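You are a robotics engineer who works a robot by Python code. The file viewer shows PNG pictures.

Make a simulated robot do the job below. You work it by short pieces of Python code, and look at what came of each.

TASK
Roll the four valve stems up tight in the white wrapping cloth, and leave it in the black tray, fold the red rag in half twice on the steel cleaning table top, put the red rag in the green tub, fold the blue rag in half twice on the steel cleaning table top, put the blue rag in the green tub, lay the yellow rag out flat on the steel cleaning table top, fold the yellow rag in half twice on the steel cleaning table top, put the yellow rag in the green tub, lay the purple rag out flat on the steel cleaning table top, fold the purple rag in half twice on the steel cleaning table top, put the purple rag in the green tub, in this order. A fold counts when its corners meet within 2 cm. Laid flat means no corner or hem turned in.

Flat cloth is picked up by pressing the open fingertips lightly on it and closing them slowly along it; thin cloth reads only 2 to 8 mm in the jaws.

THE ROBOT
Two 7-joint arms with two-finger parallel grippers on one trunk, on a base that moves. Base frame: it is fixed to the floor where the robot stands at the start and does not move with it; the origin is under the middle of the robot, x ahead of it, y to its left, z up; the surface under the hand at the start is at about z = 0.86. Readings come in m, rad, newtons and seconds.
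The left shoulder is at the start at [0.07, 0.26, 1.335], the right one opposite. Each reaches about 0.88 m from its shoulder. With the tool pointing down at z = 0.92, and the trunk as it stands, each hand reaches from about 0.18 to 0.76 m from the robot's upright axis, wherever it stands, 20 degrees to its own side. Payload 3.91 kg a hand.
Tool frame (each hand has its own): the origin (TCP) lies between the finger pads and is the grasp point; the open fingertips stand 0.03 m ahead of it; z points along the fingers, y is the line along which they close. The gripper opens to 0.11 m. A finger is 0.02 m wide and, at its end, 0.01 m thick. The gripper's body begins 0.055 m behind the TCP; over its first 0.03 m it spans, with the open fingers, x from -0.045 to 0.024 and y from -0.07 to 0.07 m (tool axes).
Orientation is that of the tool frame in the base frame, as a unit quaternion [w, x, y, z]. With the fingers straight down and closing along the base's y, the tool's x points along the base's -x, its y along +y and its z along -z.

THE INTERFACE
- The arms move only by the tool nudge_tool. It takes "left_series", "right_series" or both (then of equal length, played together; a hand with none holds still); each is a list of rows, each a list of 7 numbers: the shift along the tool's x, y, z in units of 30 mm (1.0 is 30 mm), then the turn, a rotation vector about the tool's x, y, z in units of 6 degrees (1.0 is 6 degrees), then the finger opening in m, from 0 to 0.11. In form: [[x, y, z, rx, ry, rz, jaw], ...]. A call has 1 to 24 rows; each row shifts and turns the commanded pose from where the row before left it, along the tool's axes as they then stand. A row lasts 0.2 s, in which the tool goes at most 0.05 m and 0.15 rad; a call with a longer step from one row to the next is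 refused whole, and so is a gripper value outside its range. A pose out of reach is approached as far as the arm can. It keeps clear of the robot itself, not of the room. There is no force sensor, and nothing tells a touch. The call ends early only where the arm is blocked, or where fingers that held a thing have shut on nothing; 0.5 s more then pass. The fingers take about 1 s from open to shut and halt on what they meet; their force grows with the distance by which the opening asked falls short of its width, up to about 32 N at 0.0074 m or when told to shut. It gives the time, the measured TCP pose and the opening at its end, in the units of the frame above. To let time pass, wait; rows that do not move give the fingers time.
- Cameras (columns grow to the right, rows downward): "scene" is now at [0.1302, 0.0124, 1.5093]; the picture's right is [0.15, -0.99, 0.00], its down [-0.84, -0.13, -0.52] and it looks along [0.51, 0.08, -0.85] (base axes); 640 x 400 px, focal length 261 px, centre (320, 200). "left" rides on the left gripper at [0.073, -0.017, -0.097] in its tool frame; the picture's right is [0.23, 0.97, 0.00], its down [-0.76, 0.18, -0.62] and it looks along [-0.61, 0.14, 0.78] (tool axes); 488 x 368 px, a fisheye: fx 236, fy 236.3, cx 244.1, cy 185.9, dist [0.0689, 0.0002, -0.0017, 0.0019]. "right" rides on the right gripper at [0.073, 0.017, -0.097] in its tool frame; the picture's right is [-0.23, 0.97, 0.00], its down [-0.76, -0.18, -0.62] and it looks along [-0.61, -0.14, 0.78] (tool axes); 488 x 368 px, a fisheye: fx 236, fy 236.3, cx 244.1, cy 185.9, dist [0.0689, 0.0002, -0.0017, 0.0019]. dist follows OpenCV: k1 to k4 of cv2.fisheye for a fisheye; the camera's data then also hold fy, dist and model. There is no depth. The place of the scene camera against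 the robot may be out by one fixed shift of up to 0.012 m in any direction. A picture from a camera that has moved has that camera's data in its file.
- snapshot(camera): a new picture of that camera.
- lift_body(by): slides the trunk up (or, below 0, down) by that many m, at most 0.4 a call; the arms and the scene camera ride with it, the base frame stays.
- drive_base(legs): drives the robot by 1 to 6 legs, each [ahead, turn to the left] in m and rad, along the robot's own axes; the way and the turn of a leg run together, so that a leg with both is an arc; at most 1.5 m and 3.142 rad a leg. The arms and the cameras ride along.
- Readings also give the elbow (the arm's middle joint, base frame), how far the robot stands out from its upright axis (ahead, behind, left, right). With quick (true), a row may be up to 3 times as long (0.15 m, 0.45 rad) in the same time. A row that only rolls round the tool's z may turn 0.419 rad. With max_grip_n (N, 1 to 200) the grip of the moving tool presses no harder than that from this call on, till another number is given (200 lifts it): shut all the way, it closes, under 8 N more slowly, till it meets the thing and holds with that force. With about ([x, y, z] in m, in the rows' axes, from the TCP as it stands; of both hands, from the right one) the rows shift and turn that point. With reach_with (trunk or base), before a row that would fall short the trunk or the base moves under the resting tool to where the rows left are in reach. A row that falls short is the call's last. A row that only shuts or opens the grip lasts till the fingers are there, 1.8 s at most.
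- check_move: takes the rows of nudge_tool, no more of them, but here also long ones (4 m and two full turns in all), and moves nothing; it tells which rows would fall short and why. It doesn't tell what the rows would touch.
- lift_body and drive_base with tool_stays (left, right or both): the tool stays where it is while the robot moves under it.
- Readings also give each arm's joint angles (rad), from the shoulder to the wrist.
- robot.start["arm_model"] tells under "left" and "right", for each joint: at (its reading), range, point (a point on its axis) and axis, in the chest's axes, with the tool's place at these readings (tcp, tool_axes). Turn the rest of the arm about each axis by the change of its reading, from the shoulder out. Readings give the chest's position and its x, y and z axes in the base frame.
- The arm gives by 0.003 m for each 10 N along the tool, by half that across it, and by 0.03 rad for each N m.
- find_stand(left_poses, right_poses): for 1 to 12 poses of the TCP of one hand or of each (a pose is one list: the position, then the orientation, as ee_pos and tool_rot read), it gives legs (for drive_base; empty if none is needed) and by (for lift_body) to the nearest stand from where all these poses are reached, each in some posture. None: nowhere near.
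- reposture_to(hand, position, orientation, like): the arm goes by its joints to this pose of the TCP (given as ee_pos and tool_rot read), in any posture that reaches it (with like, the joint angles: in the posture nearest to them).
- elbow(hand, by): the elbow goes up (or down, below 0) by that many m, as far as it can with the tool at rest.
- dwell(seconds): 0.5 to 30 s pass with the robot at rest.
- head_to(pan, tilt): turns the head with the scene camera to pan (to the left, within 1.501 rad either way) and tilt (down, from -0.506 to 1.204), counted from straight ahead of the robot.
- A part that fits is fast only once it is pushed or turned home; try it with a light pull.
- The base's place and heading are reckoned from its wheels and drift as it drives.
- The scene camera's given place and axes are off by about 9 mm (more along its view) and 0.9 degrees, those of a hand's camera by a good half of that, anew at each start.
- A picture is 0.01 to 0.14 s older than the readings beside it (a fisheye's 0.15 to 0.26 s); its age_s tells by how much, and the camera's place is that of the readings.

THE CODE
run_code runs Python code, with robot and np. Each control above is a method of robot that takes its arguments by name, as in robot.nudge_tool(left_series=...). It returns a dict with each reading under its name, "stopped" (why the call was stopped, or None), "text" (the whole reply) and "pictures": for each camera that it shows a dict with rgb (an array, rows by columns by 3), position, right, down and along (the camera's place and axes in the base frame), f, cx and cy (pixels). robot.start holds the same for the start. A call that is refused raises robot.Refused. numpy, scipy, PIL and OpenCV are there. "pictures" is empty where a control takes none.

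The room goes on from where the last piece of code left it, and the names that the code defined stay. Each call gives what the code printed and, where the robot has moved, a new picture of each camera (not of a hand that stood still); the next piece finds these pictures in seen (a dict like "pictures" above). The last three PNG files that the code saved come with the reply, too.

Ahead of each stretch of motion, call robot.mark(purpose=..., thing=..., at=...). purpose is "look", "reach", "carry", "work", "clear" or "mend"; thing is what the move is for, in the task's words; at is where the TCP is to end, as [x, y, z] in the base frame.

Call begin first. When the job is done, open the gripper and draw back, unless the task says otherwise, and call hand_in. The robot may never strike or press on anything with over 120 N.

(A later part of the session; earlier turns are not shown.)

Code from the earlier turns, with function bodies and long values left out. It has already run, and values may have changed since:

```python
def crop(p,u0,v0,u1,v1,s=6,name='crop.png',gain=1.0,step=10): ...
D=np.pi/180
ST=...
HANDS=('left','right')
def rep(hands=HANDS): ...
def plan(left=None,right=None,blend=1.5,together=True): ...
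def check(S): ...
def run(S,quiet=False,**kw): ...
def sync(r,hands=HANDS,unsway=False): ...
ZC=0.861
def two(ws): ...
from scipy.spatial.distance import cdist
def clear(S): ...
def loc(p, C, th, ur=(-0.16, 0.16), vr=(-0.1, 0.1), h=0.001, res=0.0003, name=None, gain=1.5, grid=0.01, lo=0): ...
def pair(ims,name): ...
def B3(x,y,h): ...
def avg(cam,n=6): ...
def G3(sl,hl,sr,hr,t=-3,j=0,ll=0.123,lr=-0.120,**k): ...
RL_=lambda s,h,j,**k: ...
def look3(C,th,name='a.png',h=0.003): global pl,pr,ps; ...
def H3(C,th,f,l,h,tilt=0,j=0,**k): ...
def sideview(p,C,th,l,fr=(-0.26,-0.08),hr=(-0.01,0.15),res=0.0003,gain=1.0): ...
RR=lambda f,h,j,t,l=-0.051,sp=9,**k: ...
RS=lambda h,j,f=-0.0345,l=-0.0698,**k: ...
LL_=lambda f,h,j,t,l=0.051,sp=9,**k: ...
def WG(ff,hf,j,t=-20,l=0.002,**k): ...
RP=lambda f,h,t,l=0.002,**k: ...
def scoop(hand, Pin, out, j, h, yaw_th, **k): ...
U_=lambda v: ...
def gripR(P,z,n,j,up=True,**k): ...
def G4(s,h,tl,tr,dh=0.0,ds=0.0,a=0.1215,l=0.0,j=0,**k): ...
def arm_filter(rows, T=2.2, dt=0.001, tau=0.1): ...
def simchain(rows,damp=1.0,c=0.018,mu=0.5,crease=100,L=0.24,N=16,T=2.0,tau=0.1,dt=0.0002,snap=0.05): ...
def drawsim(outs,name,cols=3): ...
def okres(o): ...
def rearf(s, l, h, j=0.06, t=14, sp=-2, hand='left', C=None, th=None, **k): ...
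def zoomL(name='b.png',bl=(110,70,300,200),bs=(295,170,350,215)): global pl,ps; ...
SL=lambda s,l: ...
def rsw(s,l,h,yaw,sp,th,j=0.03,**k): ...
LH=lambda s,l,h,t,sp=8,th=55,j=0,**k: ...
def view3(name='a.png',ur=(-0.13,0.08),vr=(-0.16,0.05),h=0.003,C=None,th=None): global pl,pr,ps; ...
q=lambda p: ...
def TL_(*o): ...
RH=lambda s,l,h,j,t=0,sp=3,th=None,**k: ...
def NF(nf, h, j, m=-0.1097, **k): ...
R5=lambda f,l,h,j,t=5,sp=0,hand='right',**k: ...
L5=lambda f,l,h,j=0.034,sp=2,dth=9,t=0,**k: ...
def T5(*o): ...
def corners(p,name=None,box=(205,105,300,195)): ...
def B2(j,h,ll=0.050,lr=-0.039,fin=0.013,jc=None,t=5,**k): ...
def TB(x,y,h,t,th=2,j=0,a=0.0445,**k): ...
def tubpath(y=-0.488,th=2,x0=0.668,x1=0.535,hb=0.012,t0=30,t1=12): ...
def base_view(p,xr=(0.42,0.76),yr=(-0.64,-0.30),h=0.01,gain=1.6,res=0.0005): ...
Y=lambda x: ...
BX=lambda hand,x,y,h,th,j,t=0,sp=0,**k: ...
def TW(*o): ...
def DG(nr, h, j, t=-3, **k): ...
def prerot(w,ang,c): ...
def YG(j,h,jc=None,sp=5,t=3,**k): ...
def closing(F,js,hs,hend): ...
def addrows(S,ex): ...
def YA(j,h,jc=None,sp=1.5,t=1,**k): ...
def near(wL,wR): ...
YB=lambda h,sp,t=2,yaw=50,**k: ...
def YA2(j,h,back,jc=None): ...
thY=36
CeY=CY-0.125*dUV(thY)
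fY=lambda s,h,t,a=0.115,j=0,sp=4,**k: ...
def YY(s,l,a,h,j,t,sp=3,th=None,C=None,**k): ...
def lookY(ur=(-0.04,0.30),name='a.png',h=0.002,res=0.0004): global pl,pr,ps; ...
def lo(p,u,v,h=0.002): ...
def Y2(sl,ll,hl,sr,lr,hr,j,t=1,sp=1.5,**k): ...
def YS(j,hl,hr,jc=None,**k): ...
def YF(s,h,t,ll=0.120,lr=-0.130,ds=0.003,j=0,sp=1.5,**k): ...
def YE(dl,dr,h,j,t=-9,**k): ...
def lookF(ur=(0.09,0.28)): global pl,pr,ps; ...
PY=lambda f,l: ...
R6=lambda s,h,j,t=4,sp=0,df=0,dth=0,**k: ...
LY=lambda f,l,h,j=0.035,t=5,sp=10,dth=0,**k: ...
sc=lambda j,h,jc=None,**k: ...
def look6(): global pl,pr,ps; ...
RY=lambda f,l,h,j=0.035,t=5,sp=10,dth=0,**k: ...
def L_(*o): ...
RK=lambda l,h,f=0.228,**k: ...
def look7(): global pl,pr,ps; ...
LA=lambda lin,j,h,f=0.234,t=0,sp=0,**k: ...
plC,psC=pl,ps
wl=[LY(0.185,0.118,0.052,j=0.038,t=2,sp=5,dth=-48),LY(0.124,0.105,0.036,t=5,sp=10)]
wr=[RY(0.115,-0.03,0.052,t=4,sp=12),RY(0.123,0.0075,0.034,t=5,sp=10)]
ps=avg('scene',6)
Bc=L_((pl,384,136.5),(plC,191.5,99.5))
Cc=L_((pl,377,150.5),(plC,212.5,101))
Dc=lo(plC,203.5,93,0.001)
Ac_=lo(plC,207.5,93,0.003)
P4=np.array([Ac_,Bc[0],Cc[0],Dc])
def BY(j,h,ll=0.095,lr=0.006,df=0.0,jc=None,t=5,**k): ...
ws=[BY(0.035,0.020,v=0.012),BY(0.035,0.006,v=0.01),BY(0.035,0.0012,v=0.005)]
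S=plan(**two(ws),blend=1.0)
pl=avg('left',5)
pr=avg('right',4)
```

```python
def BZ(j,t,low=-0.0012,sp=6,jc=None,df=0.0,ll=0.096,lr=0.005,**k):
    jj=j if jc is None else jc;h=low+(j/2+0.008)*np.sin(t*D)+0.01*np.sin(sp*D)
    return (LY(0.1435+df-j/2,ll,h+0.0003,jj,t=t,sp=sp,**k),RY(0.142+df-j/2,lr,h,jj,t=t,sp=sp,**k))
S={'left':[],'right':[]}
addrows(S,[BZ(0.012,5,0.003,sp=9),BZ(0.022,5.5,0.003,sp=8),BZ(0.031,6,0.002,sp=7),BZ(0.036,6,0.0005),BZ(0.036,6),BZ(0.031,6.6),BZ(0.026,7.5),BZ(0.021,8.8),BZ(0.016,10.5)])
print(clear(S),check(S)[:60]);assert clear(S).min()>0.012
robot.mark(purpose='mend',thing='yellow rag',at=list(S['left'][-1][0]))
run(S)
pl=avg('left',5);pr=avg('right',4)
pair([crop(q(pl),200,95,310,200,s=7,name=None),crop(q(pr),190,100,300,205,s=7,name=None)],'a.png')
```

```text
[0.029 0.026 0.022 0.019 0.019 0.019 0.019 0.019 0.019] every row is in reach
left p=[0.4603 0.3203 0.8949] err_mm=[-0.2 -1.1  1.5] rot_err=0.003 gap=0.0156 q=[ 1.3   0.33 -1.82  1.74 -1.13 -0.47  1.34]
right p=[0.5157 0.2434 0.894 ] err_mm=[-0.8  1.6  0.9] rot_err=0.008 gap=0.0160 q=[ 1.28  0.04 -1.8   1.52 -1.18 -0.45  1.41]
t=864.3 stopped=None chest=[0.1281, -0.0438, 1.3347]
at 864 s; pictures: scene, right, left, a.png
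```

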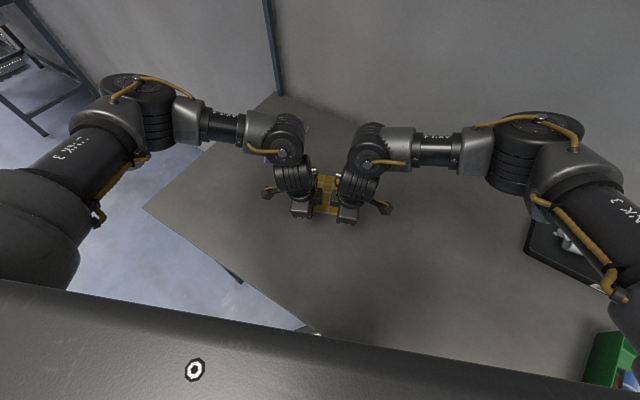

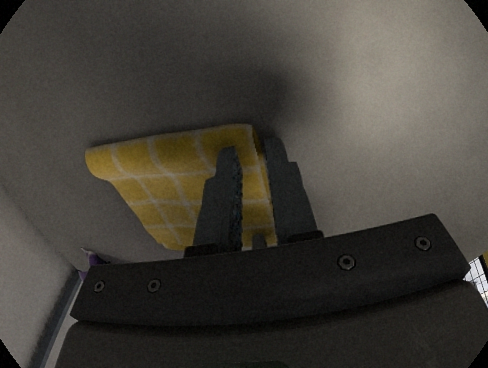

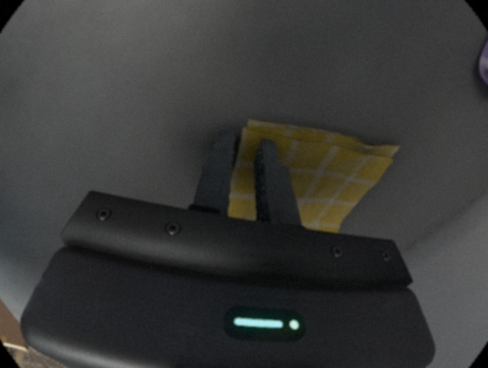

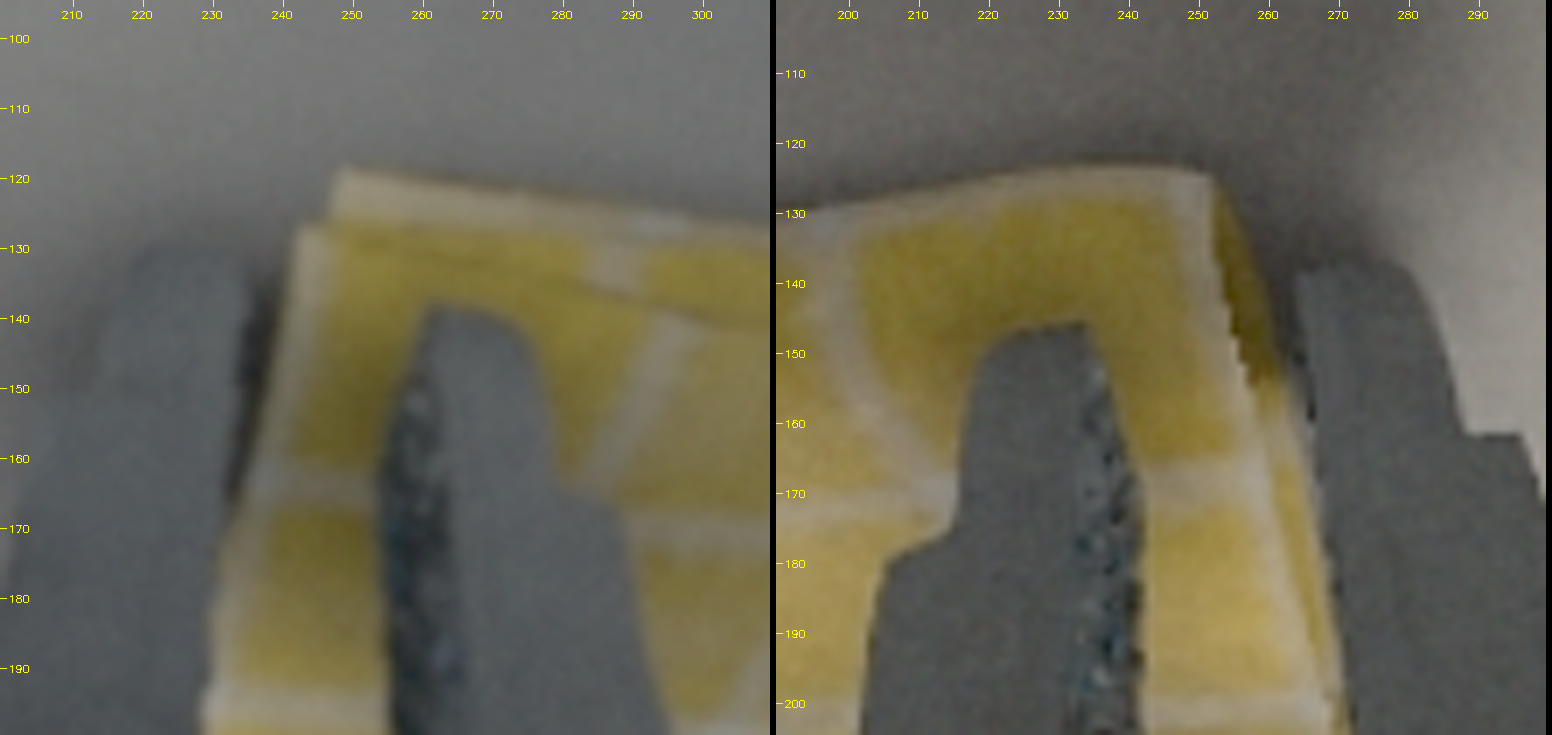

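```python
S={'left':[],'right':[]}
d_=0.009
addrows(S,[BZ(0.021,10,-0.0008,df=0.005),BZ(0.025,9,-0.0008,df=d_),BZ(0.025,5.6,-0.0018,df=d_),BZ(0.025,5.4,-0.0022,df=d_),BZ(0.021,6.0,-0.0022,df=d_),BZ(0.017,6.8,-0.0022,df=d_),BZ(0.013,7.5,-0.002,df=d_)])
print(clear(S).min(),check(S)[:60]);assert clear(S).min()>0.012
run(S)
pl=avg('left',5);pr=avg('right',4)
pair([crop(q(pl),200,95,310,200,s=7,name=None),crop(q(pr),190,100,300,205,s=7,name=None)],'a.png')
```

```text
0.019 every row is in reach
left p=[0.4695 0.3275 0.8941] err_mm=[-0.8 -1.   2.3] rot_err=0.010 gap=0.0126 q=[ 1.3   0.32 -1.81  1.65 -1.13 -0.37  1.28]
right p=[0.5253 0.2501 0.8937] err_mm=[-0.9  1.2  2.2] rot_err=0.005 gap=0.0129 q=[ 1.28  0.04 -1.78  1.43 -1.18 -0.36  1.34]
t=866.2 stopped=None chest=[0.1274, -0.0437, 1.3347]
at 866 s; pictures: scene, right, left, a.png
```

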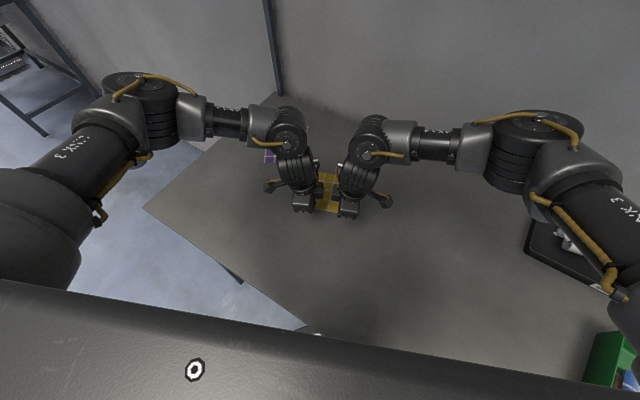

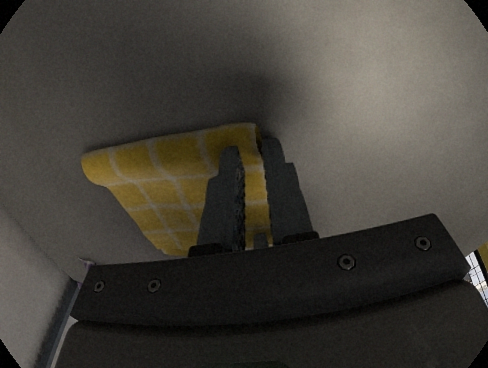

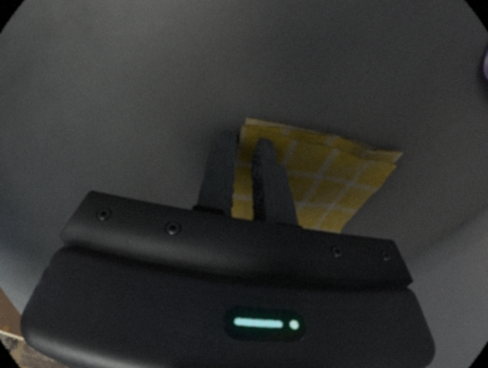

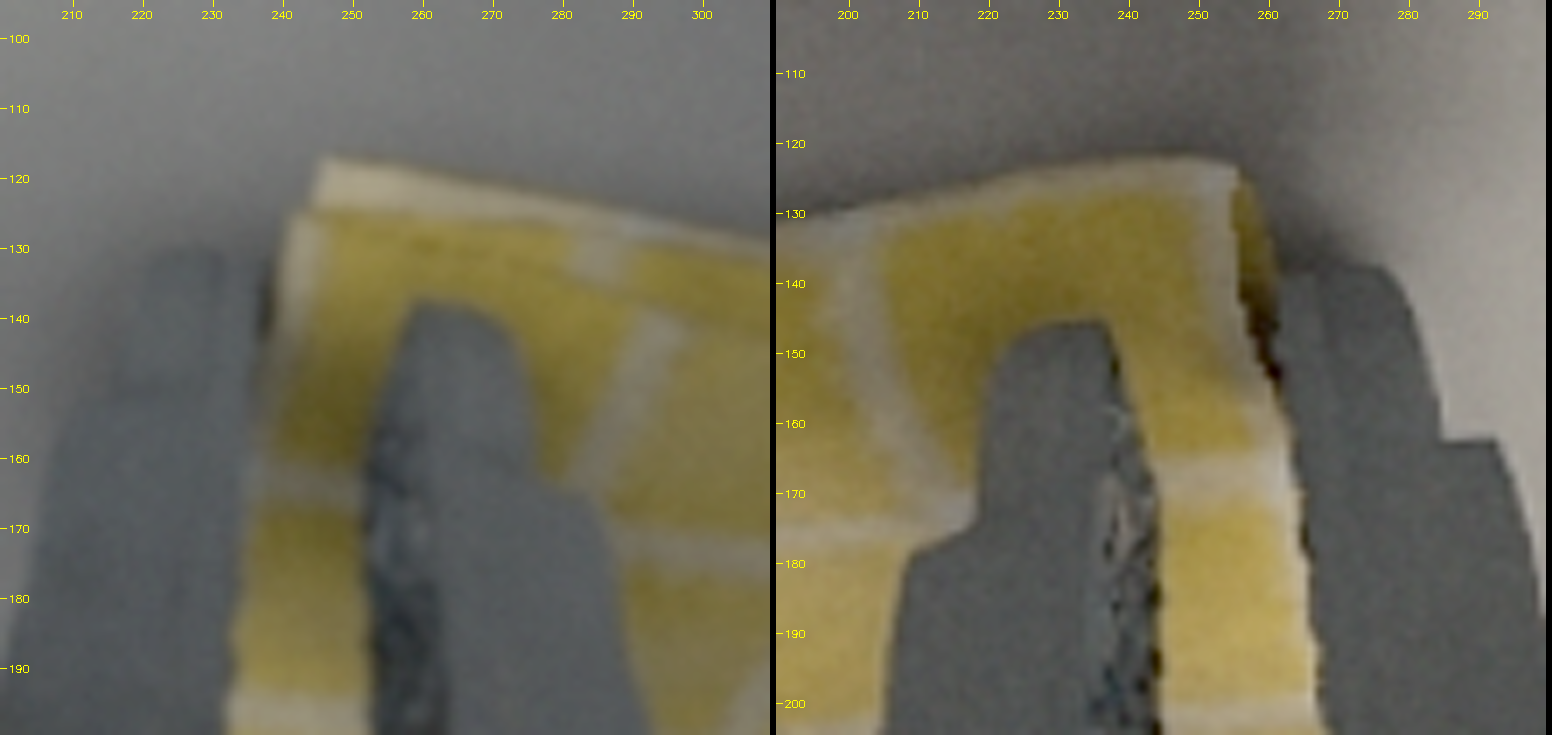

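```python
S={'left':[],'right':[]}
addrows(S,[BZ(0.016,7,0.003,df=0.009),BZ(0.018,6,0.010,df=0.010),BZ(0.028,5,0.014,df=0.018),BZ(0.038,4,0.014,df=0.026,sp=5.5),BZ(0.040,4,0.013,df=0.027,sp=5.5)])
print(clear(S).min(),check(S)[:60]);assert clear(S).min()>0.012
run(S)
pl=avg('left',6);pr=avg('right',4);ps=avg('scene',4)
pair([loc(q(pl),CeY,thY,ur=(0.11,0.29),vr=(0.04,0.14),h=0.004,res=0.00022,gain=1.1),loc(q(pr),CeY,thY,ur=(0.11,0.29),vr=(-0.04,0.06),h=0.004,res=0.00022,gain=1.1)],'d.png')
```

```text
0.018 every row is in reach
left p=[0.4753 0.3318 0.9075] err_mm=[-0.2 -0.2  0.5] rot_err=0.005 gap=0.0408 q=[ 1.34  0.3  -1.81  1.61 -1.16 -0.27  1.28]
right p=[0.5303 0.2548 0.9075] err_mm=[-0.9  2.   0.8] rot_err=0.007 gap=0.0411 q=[ 1.31  0.02 -1.76  1.37 -1.22 -0.26  1.32]
t=867.9 stopped=None chest=[0.128, -0.0432, 1.3349]
at 868 s; pictures: scene, right, left, d.png
```

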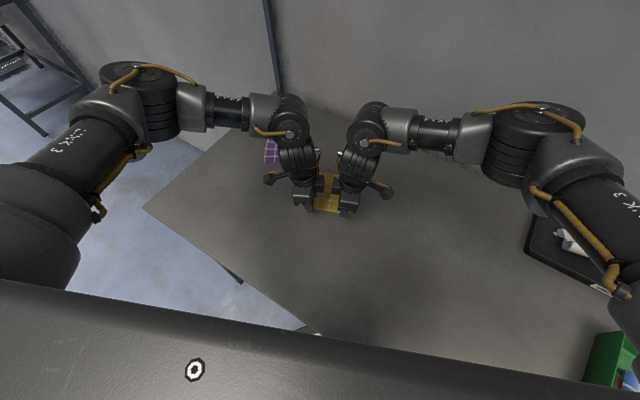

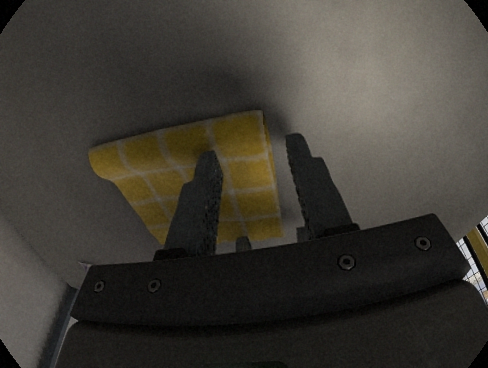

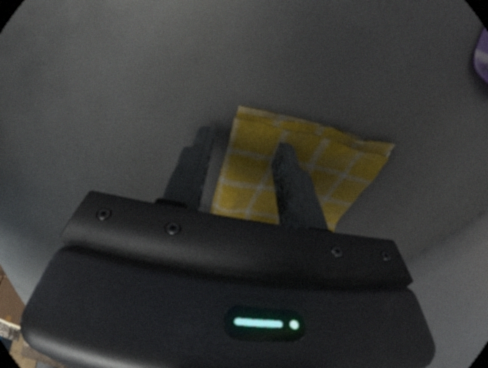

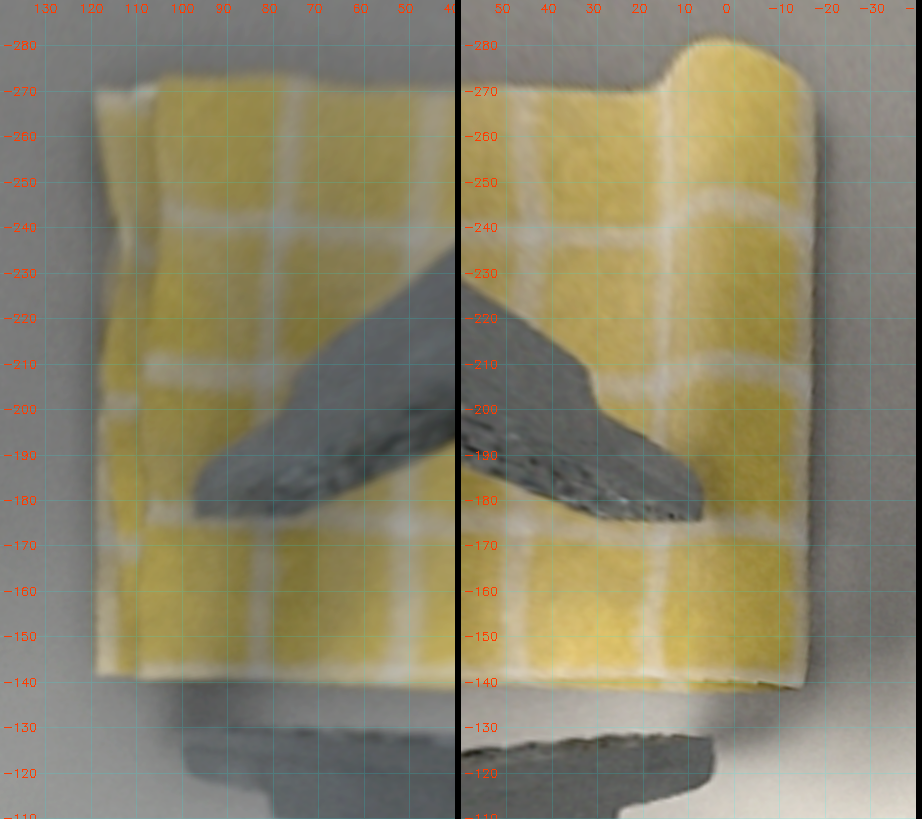

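```python
d_=0.027;BW=lambda j,t,low=-0.002,**k:BZ(j,t,low,df=d_,sp=5,**k)
S={'left':[],'right':[]}
addrows(S,[BW(0.040,3.5,0.006),BW(0.040,3.1,0.001),BW(0.040,3.0,-0.0015),BW(0.038,3.1),BW(0.034,3.4),BW(0.030,3.7),BW(0.026,4.1),BW(0.022,4.5),BW(0.018,5.0)])
print(clear(S).min(),check(S)[:60]);assert clear(S).min()>0.012
robot.mark(purpose='reach',thing='yellow rag',at=list(S['left'][-1][0]))
run(S)
pl=avg('left',5);pr=avg('right',4)
pair([crop(q(pl),200,95,310,200,s=7,name=None),crop(q(pr),190,100,300,205,s=7,name=None)],'a.png')
```

```text
0.016 every row is in reach
left p=[0.4834 0.3366 0.8941] err_mm=[-0.8 -1.3  2.7] rot_err=0.005 gap=0.0170 q=[ 1.32  0.28 -1.82  1.55 -1.14 -0.29  1.24]
right p=[0.5382 0.2602 0.8941] err_mm=[-1.3  1.   3. ] rot_err=0.010 gap=0.0173 q=[ 1.29  0.   -1.78  1.3  -1.2  -0.27  1.27]
t=870.1 stopped=None chest=[0.1268, -0.0443, 1.335]
at 870 s; pictures: scene, right, left, a.png
```

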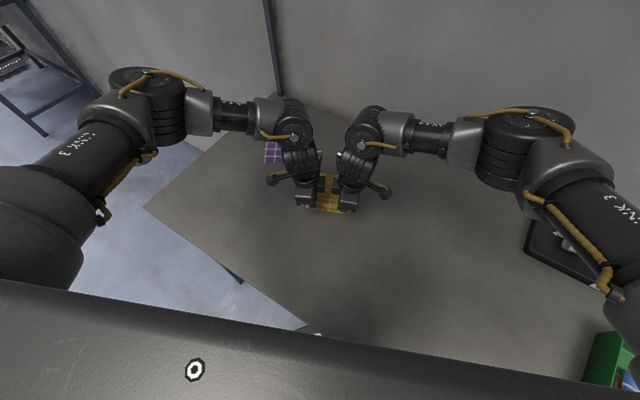

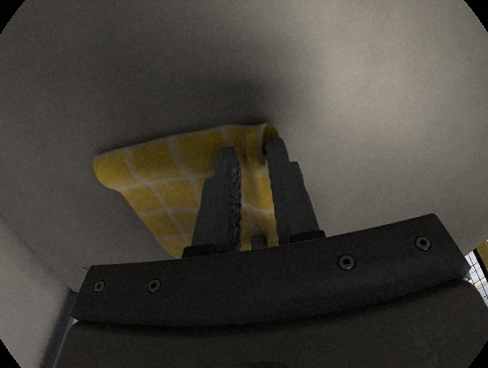

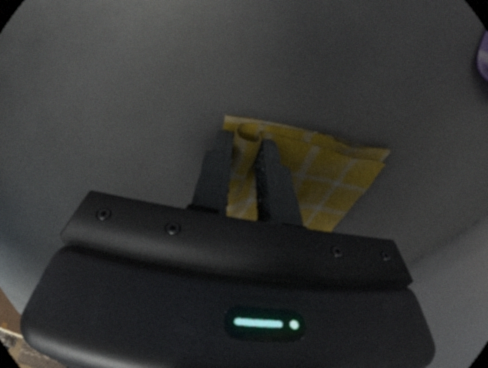

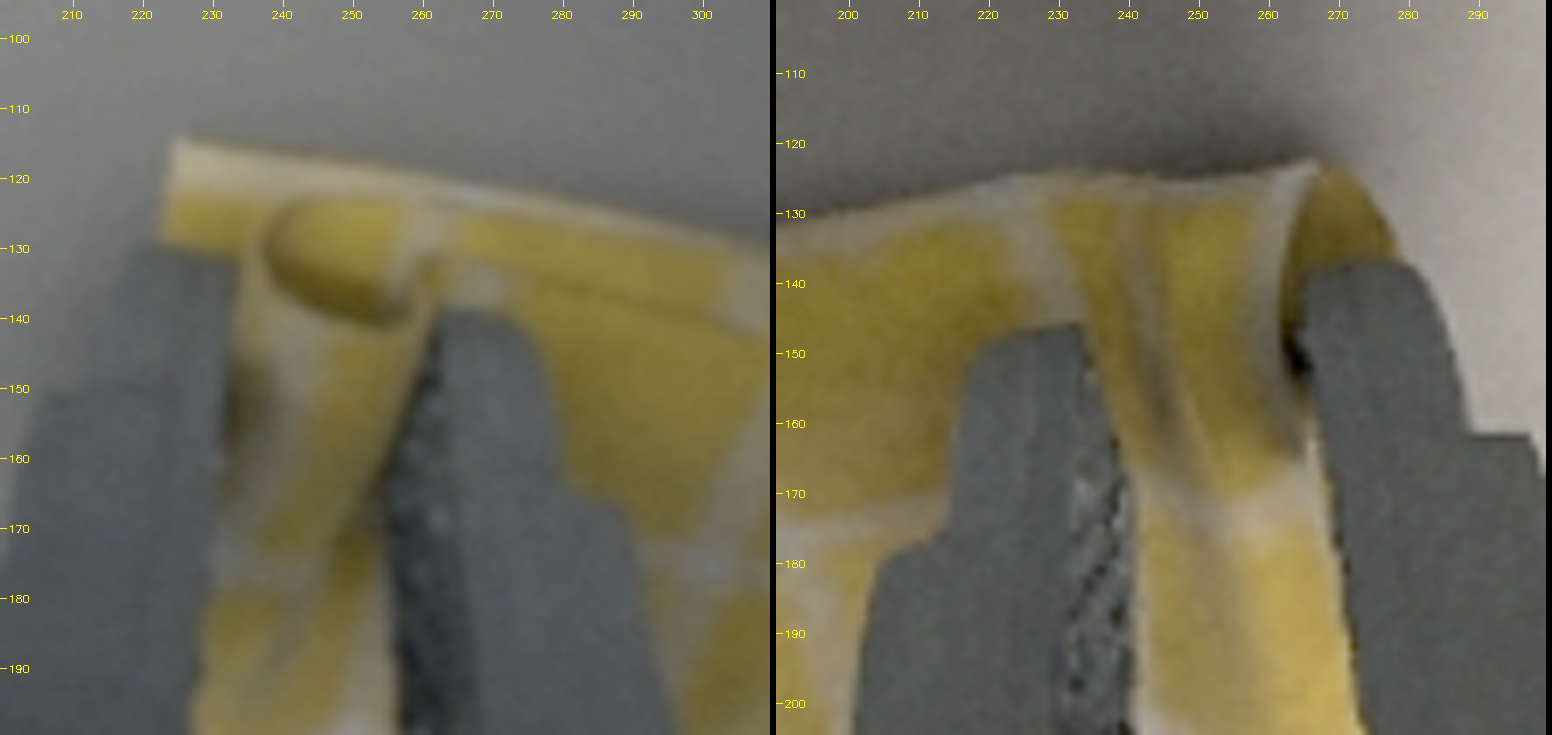

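```python
def BV(j,low=-0.0018,t=3.7,sp=3,fin=0.190,jc=None,ll=0.098,lr=0.001,**k):
    jj=j if jc is None else jc;h=low+(j/2+0.007)*np.sin(t*D)+0.01*np.sin(sp*D)
    return (LY(fin+0.001-j/2,ll,h+0.0003,jj,t=t,sp=sp,**k),RY(fin-j/2,lr,h,jj,t=t,sp=sp,**k))
S={'left':[],'right':[]}
addrows(S,[BW(0.024,5,0.002),BW(0.032,4.5,0.009),BV(0.042,0.014,fin=0.176,sp=4),BV(0.054,0.014,fin=0.186,sp=3.5),BV(0.058,0.012),BV(0.058,0.008)])
print(clear(S).min(),check(S)[:60]);assert clear(S).min()>0.012
robot.mark(purpose='mend',thing='yellow rag',at=list(S['left'][-1][0]))
run(S)
pl=avg('left',6);pr=avg('right',4)
pair([loc(q(pl),CeY,thY,ur=(0.11,0.29),vr=(0.04,0.14),h=0.004,res=0.00022,gain=1.1),loc(q(pr),CeY,thY,ur=(0.11,0.29),vr=(-0.04,0.06),h=0.004,res=0.00022,gain=1.1)],'d.png')
```

```text
0.016 every row is in reach
left p=[0.4842 0.3391 0.9026] err_mm=[-0.4 -0.3  0.6] rot_err=0.006 gap=0.0581 q=[ 1.34  0.26 -1.81  1.53 -1.19 -0.25  1.25]
right p=[0.5414 0.2595 0.9019] err_mm=[-1.2  1.7  0.2] rot_err=0.004 gap=0.0581 q=[ 1.31 -0.02 -1.77  1.28 -1.24 -0.24  1.27]
t=871.8 stopped=None chest=[0.128, -0.0432, 1.3349]
at 872 s; pictures: scene, right, left, d.png
```

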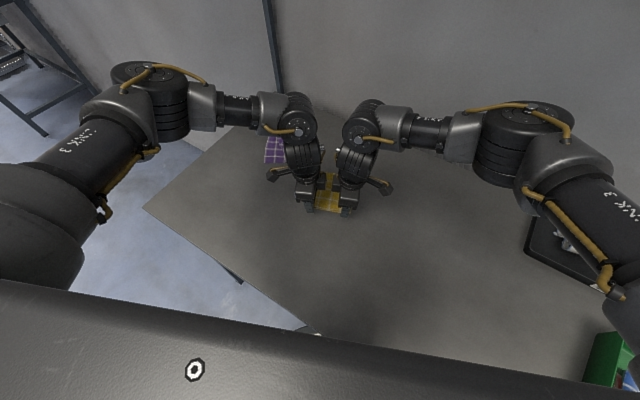

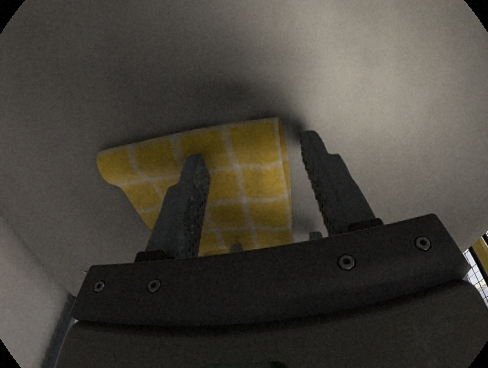

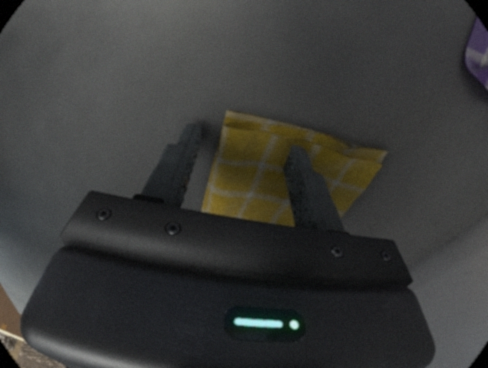

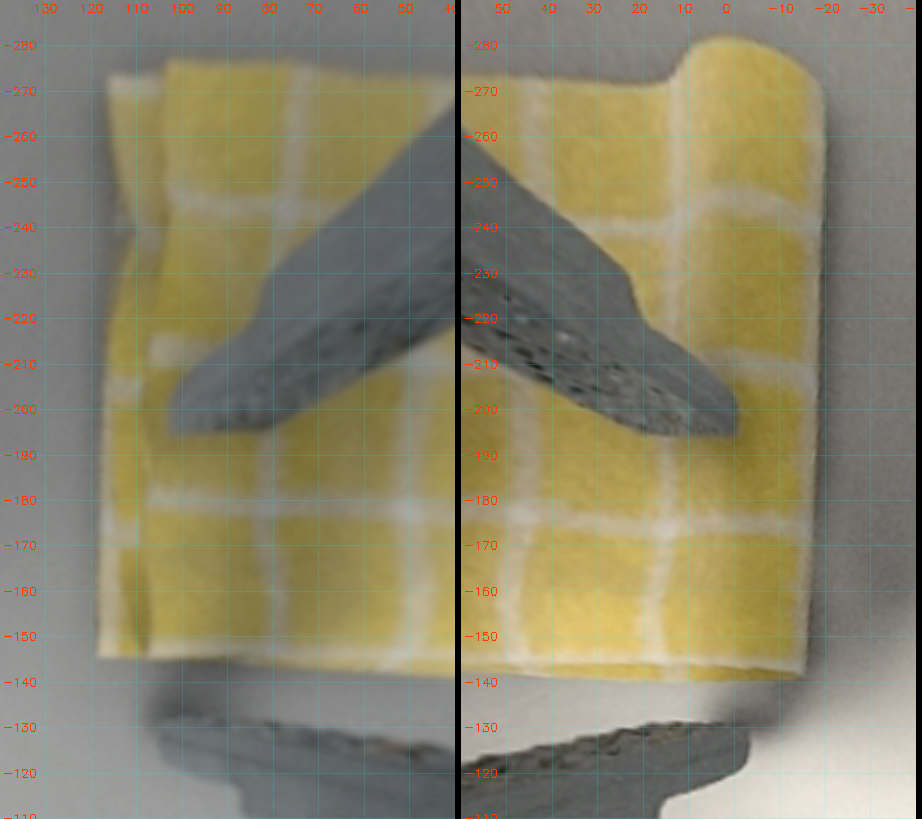

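```python
def BV(j,low=-0.0018,t=3.7,sp=3,fin=0.190,jc=None,ll=0.097,lr=0.001,**k):
    jj=j if jc is None else jc;h=low+(j/2+0.007)*np.sin(t*D)+0.01*np.sin(sp*D)
    return (LY(fin+0.003-j/2,ll,h+0.0003,jj,t=t,sp=sp,**k),RY(fin-j/2,lr,h,jj,t=t,sp=sp,**k))
S={'left':[],'right':[]}
addrows(S,[BV(0.058,0.003),BV(0.058,-0.001),BV(0.054),BV(0.050),BV(0.046),BV(0.042),BV(0.038,t=3.9),BV(0.034,t=4.3),BV(0.030,t=4.8)])
print(clear(S).min(),check(S)[:60]);assert clear(S).min()>0.012
robot.mark(purpose='reach',thing='yellow rag',at=list(S['left'][-1][0]))
run(S)
pl=avg('left',5);pr=avg('right',4)
pair([crop(q(pl),200,95,310,200,s=7,name=None),crop(q(pr),190,100,300,205,s=7,name=None)],'a.png')
```

```text
0.015 every row is in reach
left p=[0.4967 0.3463 0.8938] err_mm=[-0.9 -1.3  2.1] rot_err=0.006 gap=0.0296 q=[ 1.33  0.24 -1.82  1.46 -1.16 -0.25  1.2 ]
right p=[0.5518 0.2668 0.8932] err_mm=[-1.7  1.1  1.8] rot_err=0.009 gap=0.0286 q=[ 1.3  -0.03 -1.78  1.21 -1.21 -0.25  1.23]
t=873.8 stopped=None chest=[0.127, -0.0442, 1.3349]
at 874 s; pictures: scene, right, left, a.png
```

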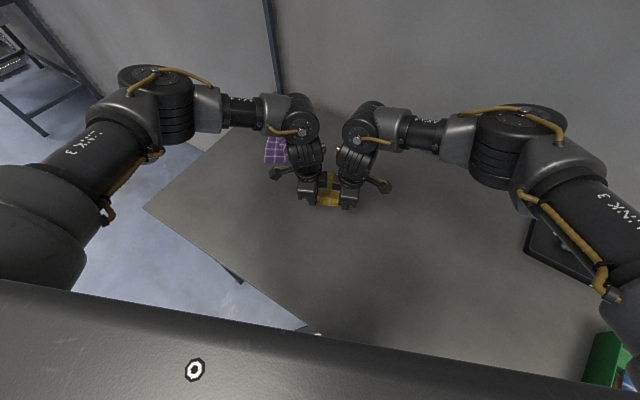

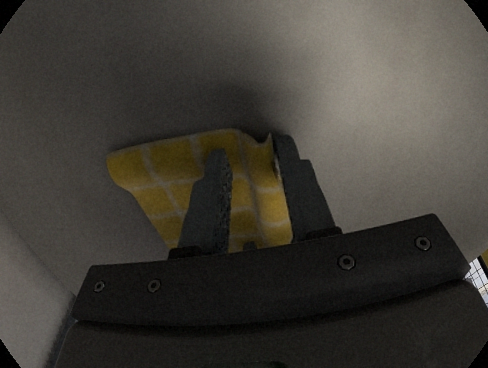

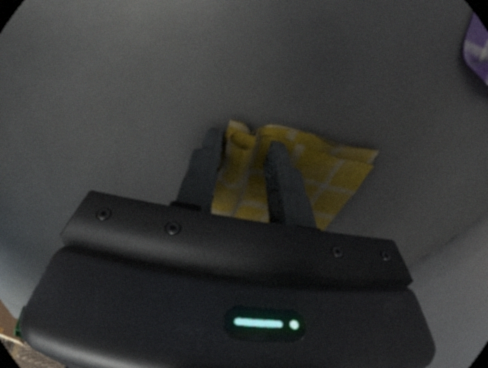

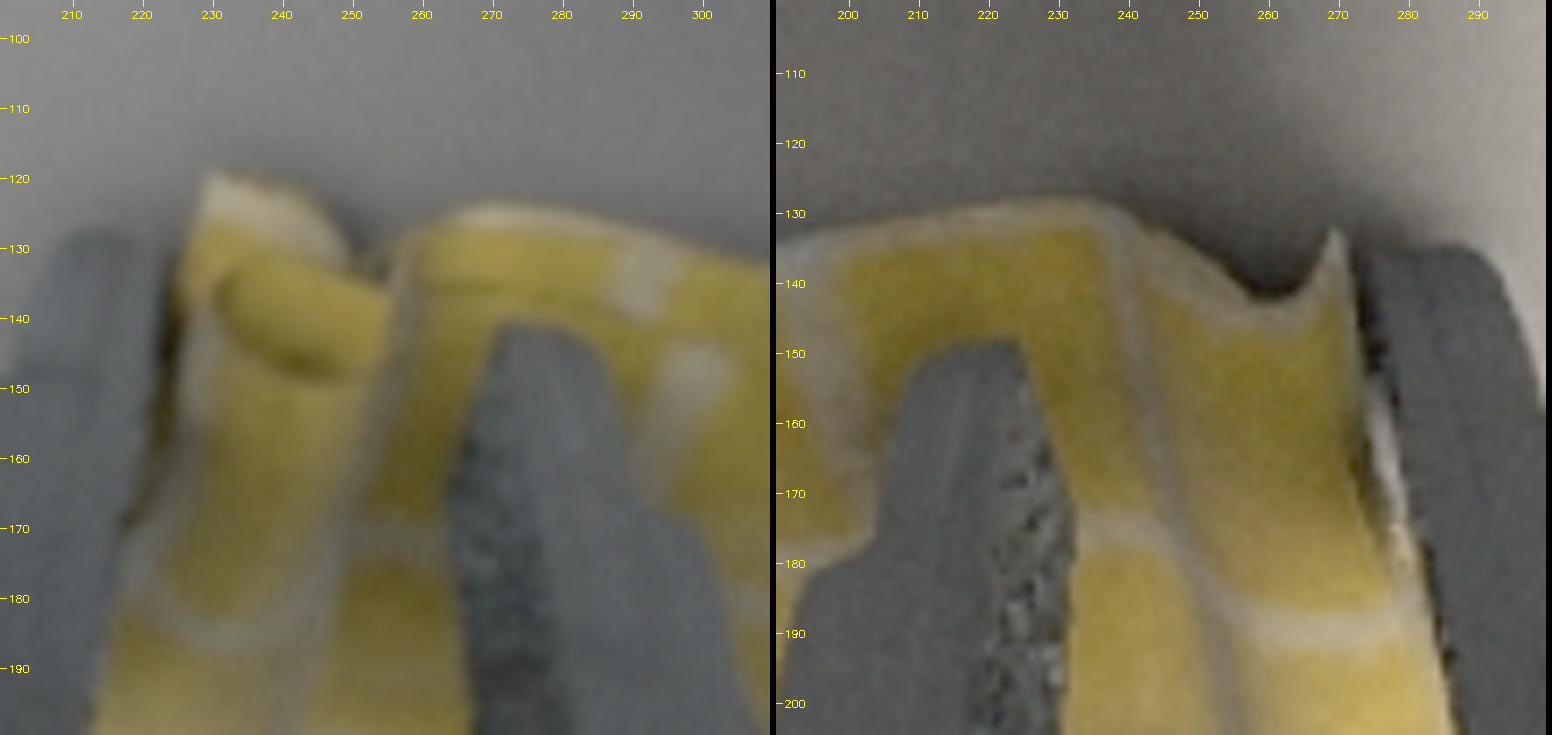

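```python
S={'left':[],'right':[]}
addrows(S,[BV(0.025,t=5),BV(0.020,-0.0014,t=5),BV(0.015,-0.0008,t=5),BV(0.010,0.0,t=5,jc=0),BV(0.010,0.0006,t=5,jc=0),BV(0.010,0.001,t=5,jc=0)])
run(S)
robot.mark(purpose='carry',thing='yellow rag',at=[float(x) for x in B3(0.55,-0.45,0.06)])
ws=[BV(0.010,0.012,t=5,jc=0,v=0.008),BV(0.010,0.055,t=8,sp=4,jc=0,fin=0.203,v=0.018)]
S=plan(**two(ws));print(clear(S).min(),check(S)[:60]);run(S)
pl=avg('left',5);pr=avg('right',4)
pair([crop(q(pl),170,60,380,220,s=4.3,name=None,step=20),crop(q(pr),120,60,330,220,s=4.3,name=None,step=20)],'a.png')
```

```text
left p=[0.5048 0.3517 0.8951] err_mm=[-0.8 -1.8  1.4] rot_err=0.002 gap=0.0075 q=[ 1.34  0.24 -1.82  1.42 -1.15 -0.24  1.17]
right p=[0.5595 0.273  0.8956] err_mm=[-2.   1.5  2.2] rot_err=0.007 gap=0.0075 q=[ 1.32 -0.04 -1.81  1.18 -1.19 -0.22  1.21]
t=875.1 stopped=None chest=[0.127, -0.0441, 1.3349]
0.015 every row is in reach
left p=[0.5138 0.3601 0.9489] err_mm=[-0.8 -0.5  0.6] rot_err=0.005 gap=0.0071 q=[ 1.43  0.27 -1.79  1.53 -1.19 -0.23  1.24]
right p=[0.5693 0.279  0.9484] err_mm=[-1.7  1.2  0.4] rot_err=0.009 gap=0.0048 q=[ 1.4  -0.   -1.75  1.29 -1.25 -0.23  1.28]
t=876.7 stopped=None chest=[0.1274, -0.0431, 1.3361]
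at 877 s; pictures: scene, right, left, a.png
```

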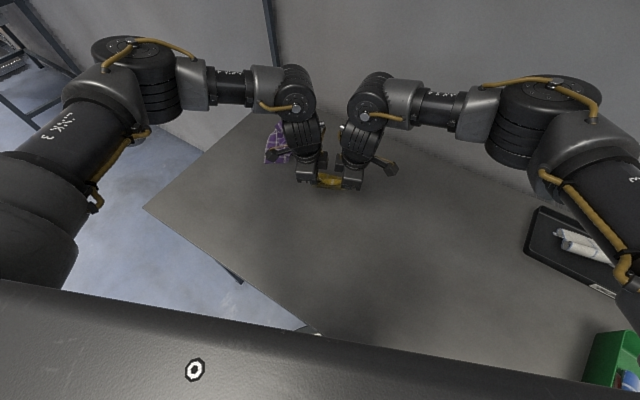

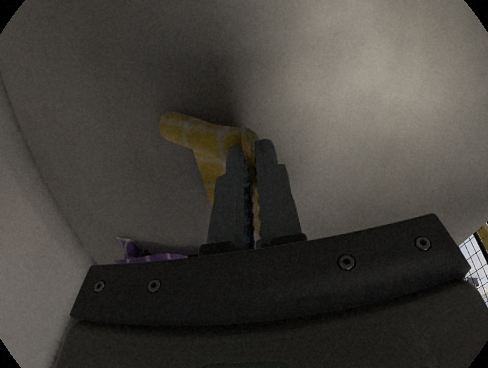

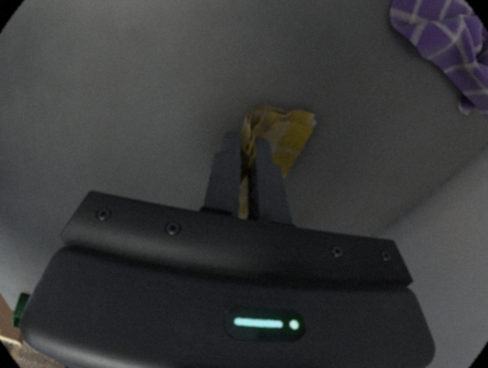

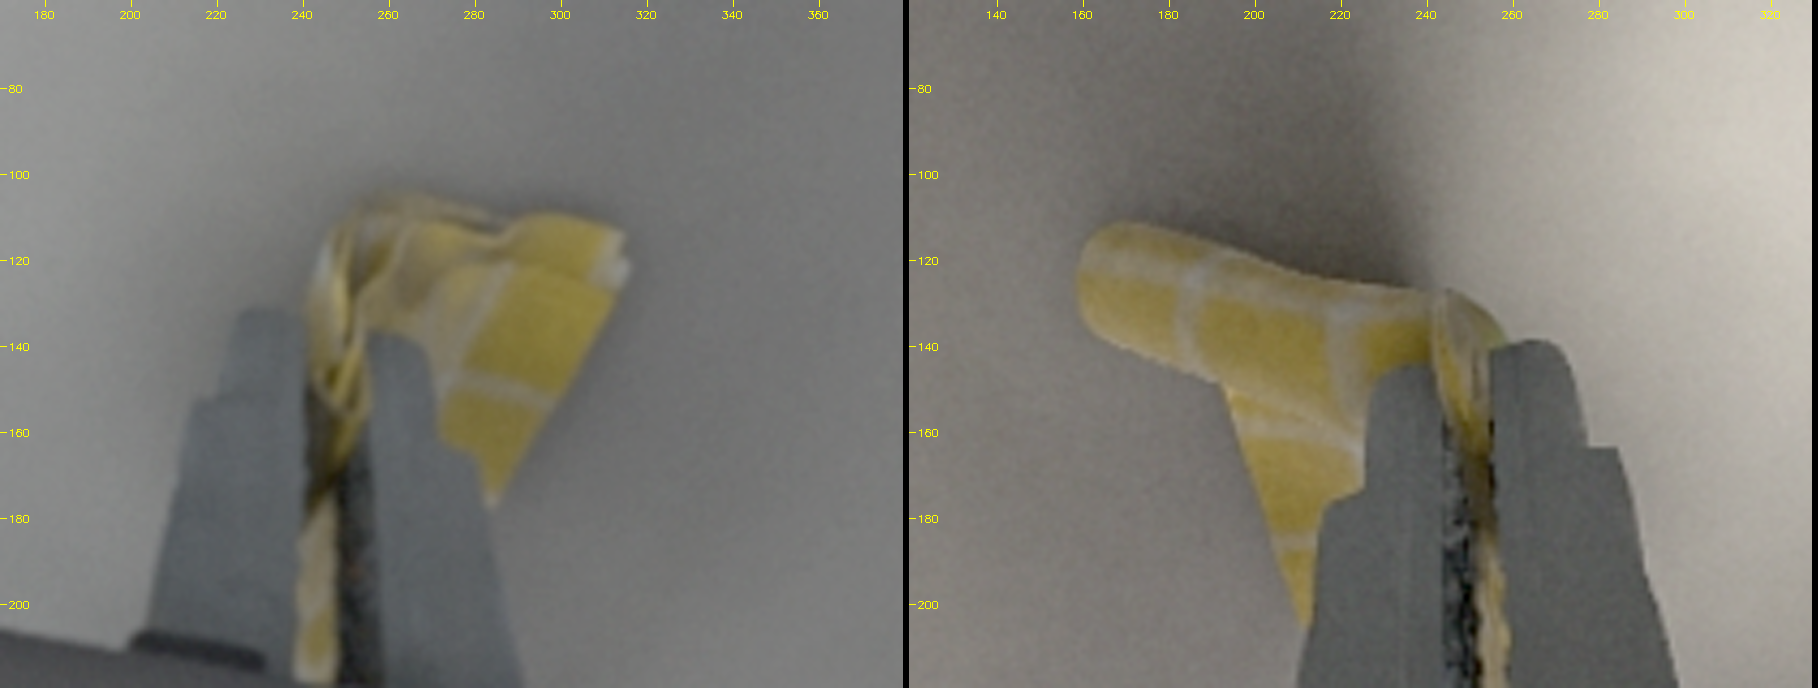

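```python
ws=[BV(0.010,0.10,t=11,sp=5,jc=0,fin=0.222,v=0.02),BV(0.010,0.19,t=18,sp=7,jc=0,fin=0.235,ll=0.080,lr=-0.016,v=0.03)]
S=plan(**two(ws));print(clear(S).min(),check(S)[:60])
d_=[np.linalg.norm((l[0]+0.02*l[1][:,2])-(r[0]+0.02*r[1][:,2])) for l,r in zip(S['left'],S['right'])];print(np.round(d_,4))
run(S)
pl=avg('left',5);pr=avg('right',4);ps=avg('scene',4)
pair([crop(q(pl),170,40,320,220,s=4.3,name=None,step=20),crop(q(pr),190,40,340,220,s=4.3,name=None,step=20),crop(q(ps),300,110,380,200,s=7,name=None,step=20)],'a.png')
```

```text
0.019 every row is in reach
[0.0975 0.0976 0.0977 0.0979 0.0981 0.0982 0.0984 0.0985]
left p=[0.5462 0.3633 1.0848] err_mm=[ 0.7 -0.7  0.3] rot_err=0.011 gap=0.0068 q=[ 1.68  0.3  -1.74  1.71 -1.25 -0.2   1.39]
right p=[0.6029 0.2796 1.085 ] err_mm=[-0.9  1.   0.8] rot_err=0.006 gap=0.0048 q=[ 1.69  0.11 -1.76  1.58 -1.24 -0.18  1.44]
t=878.8 stopped=None chest=[0.1288, -0.0436, 1.3362]
at 879 s; pictures: scene, right, left, a.png
```

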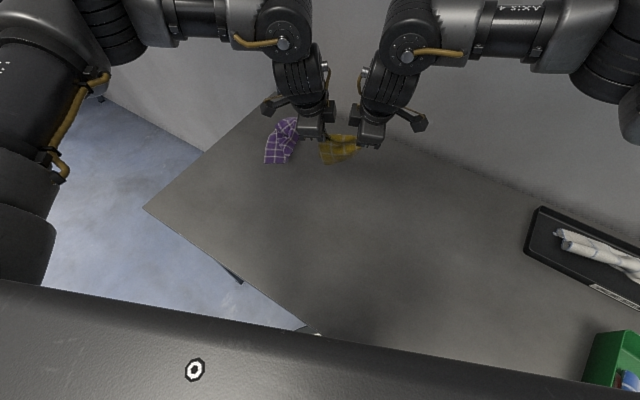

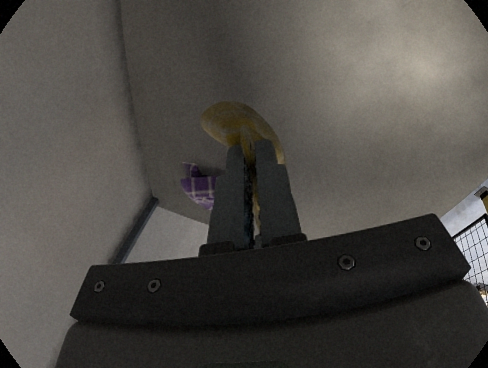

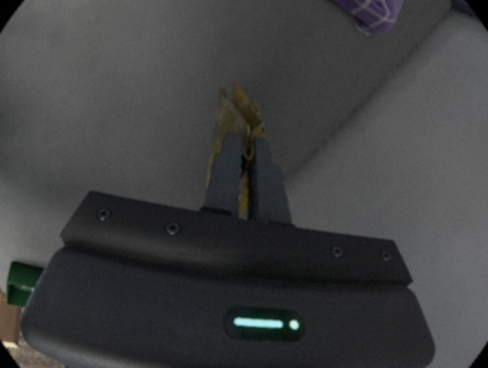

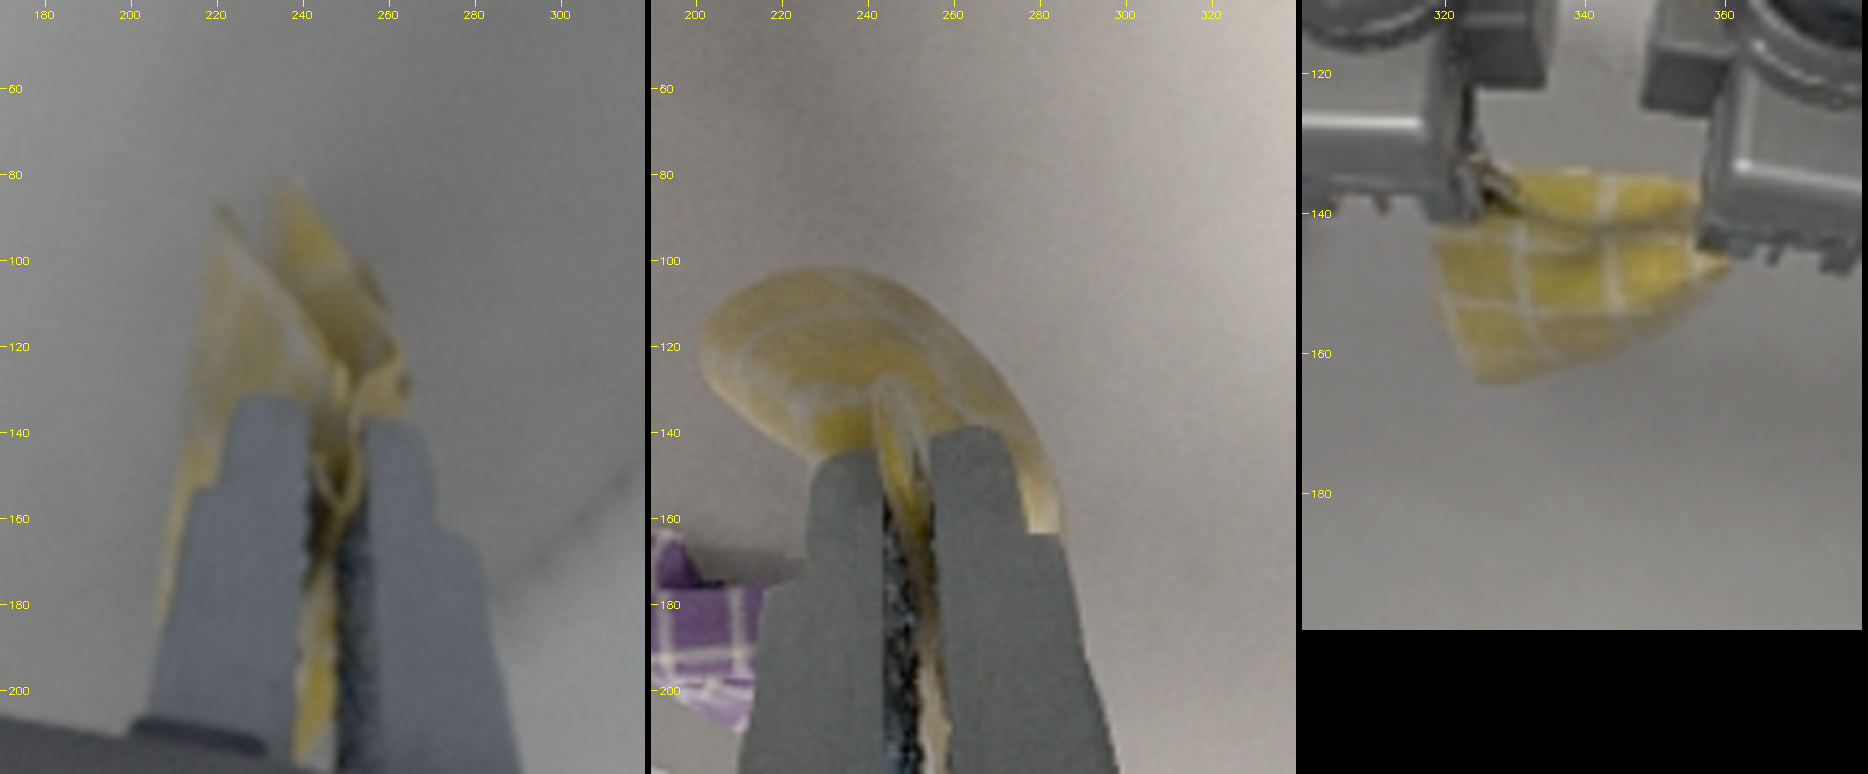

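```python
robot.mark(purpose='carry',thing='yellow rag',at=[float(x) for x in B3(0.55,-0.47,0.07)])
r=robot.drive_base(legs=[[0.0,-1.235]]);print(r['stopped'],r['robot x, y, heading']);sync(r,unsway=True);rep()
ps=avg('scene',8);pl=avg('left',3);pr=avg('right',5)
pair([base_view(q(p),h=0.02,gain=1.1) for p in(ps,pr)],'a.png')
for h in HANDS: print(h,ST['cmd'][h][0]+0.03*ST['cmd'][h][1][:,2]-[0,0,ZC])
```

```text
None [0.1288, -0.0463, -0.557]
left p=[ 0.6635 -0.2751  1.0847] err_mm=[ 0.1 -0.2 -0.1] rot_err=0.000 gap=0.0051 q=[ 1.68  0.3  -1.74  1.71 -1.24 -0.2   1.39]
right p=[ 0.6078 -0.3593  1.0846] err_mm=[ 0.1 -0.2 -0.1] rot_err=0.000 gap=0.0044 q=[ 1.69  0.1  -1.76  1.58 -1.25 -0.18  1.45]
t=883.0 stopped=None chest=[0.1279, -0.0439, 1.3362]
left [ 0.6693 -0.2828  0.1955]
right [ 0.6173 -0.361   0.1954]
at 883 s; pictures: scene, right, left, a.png
```

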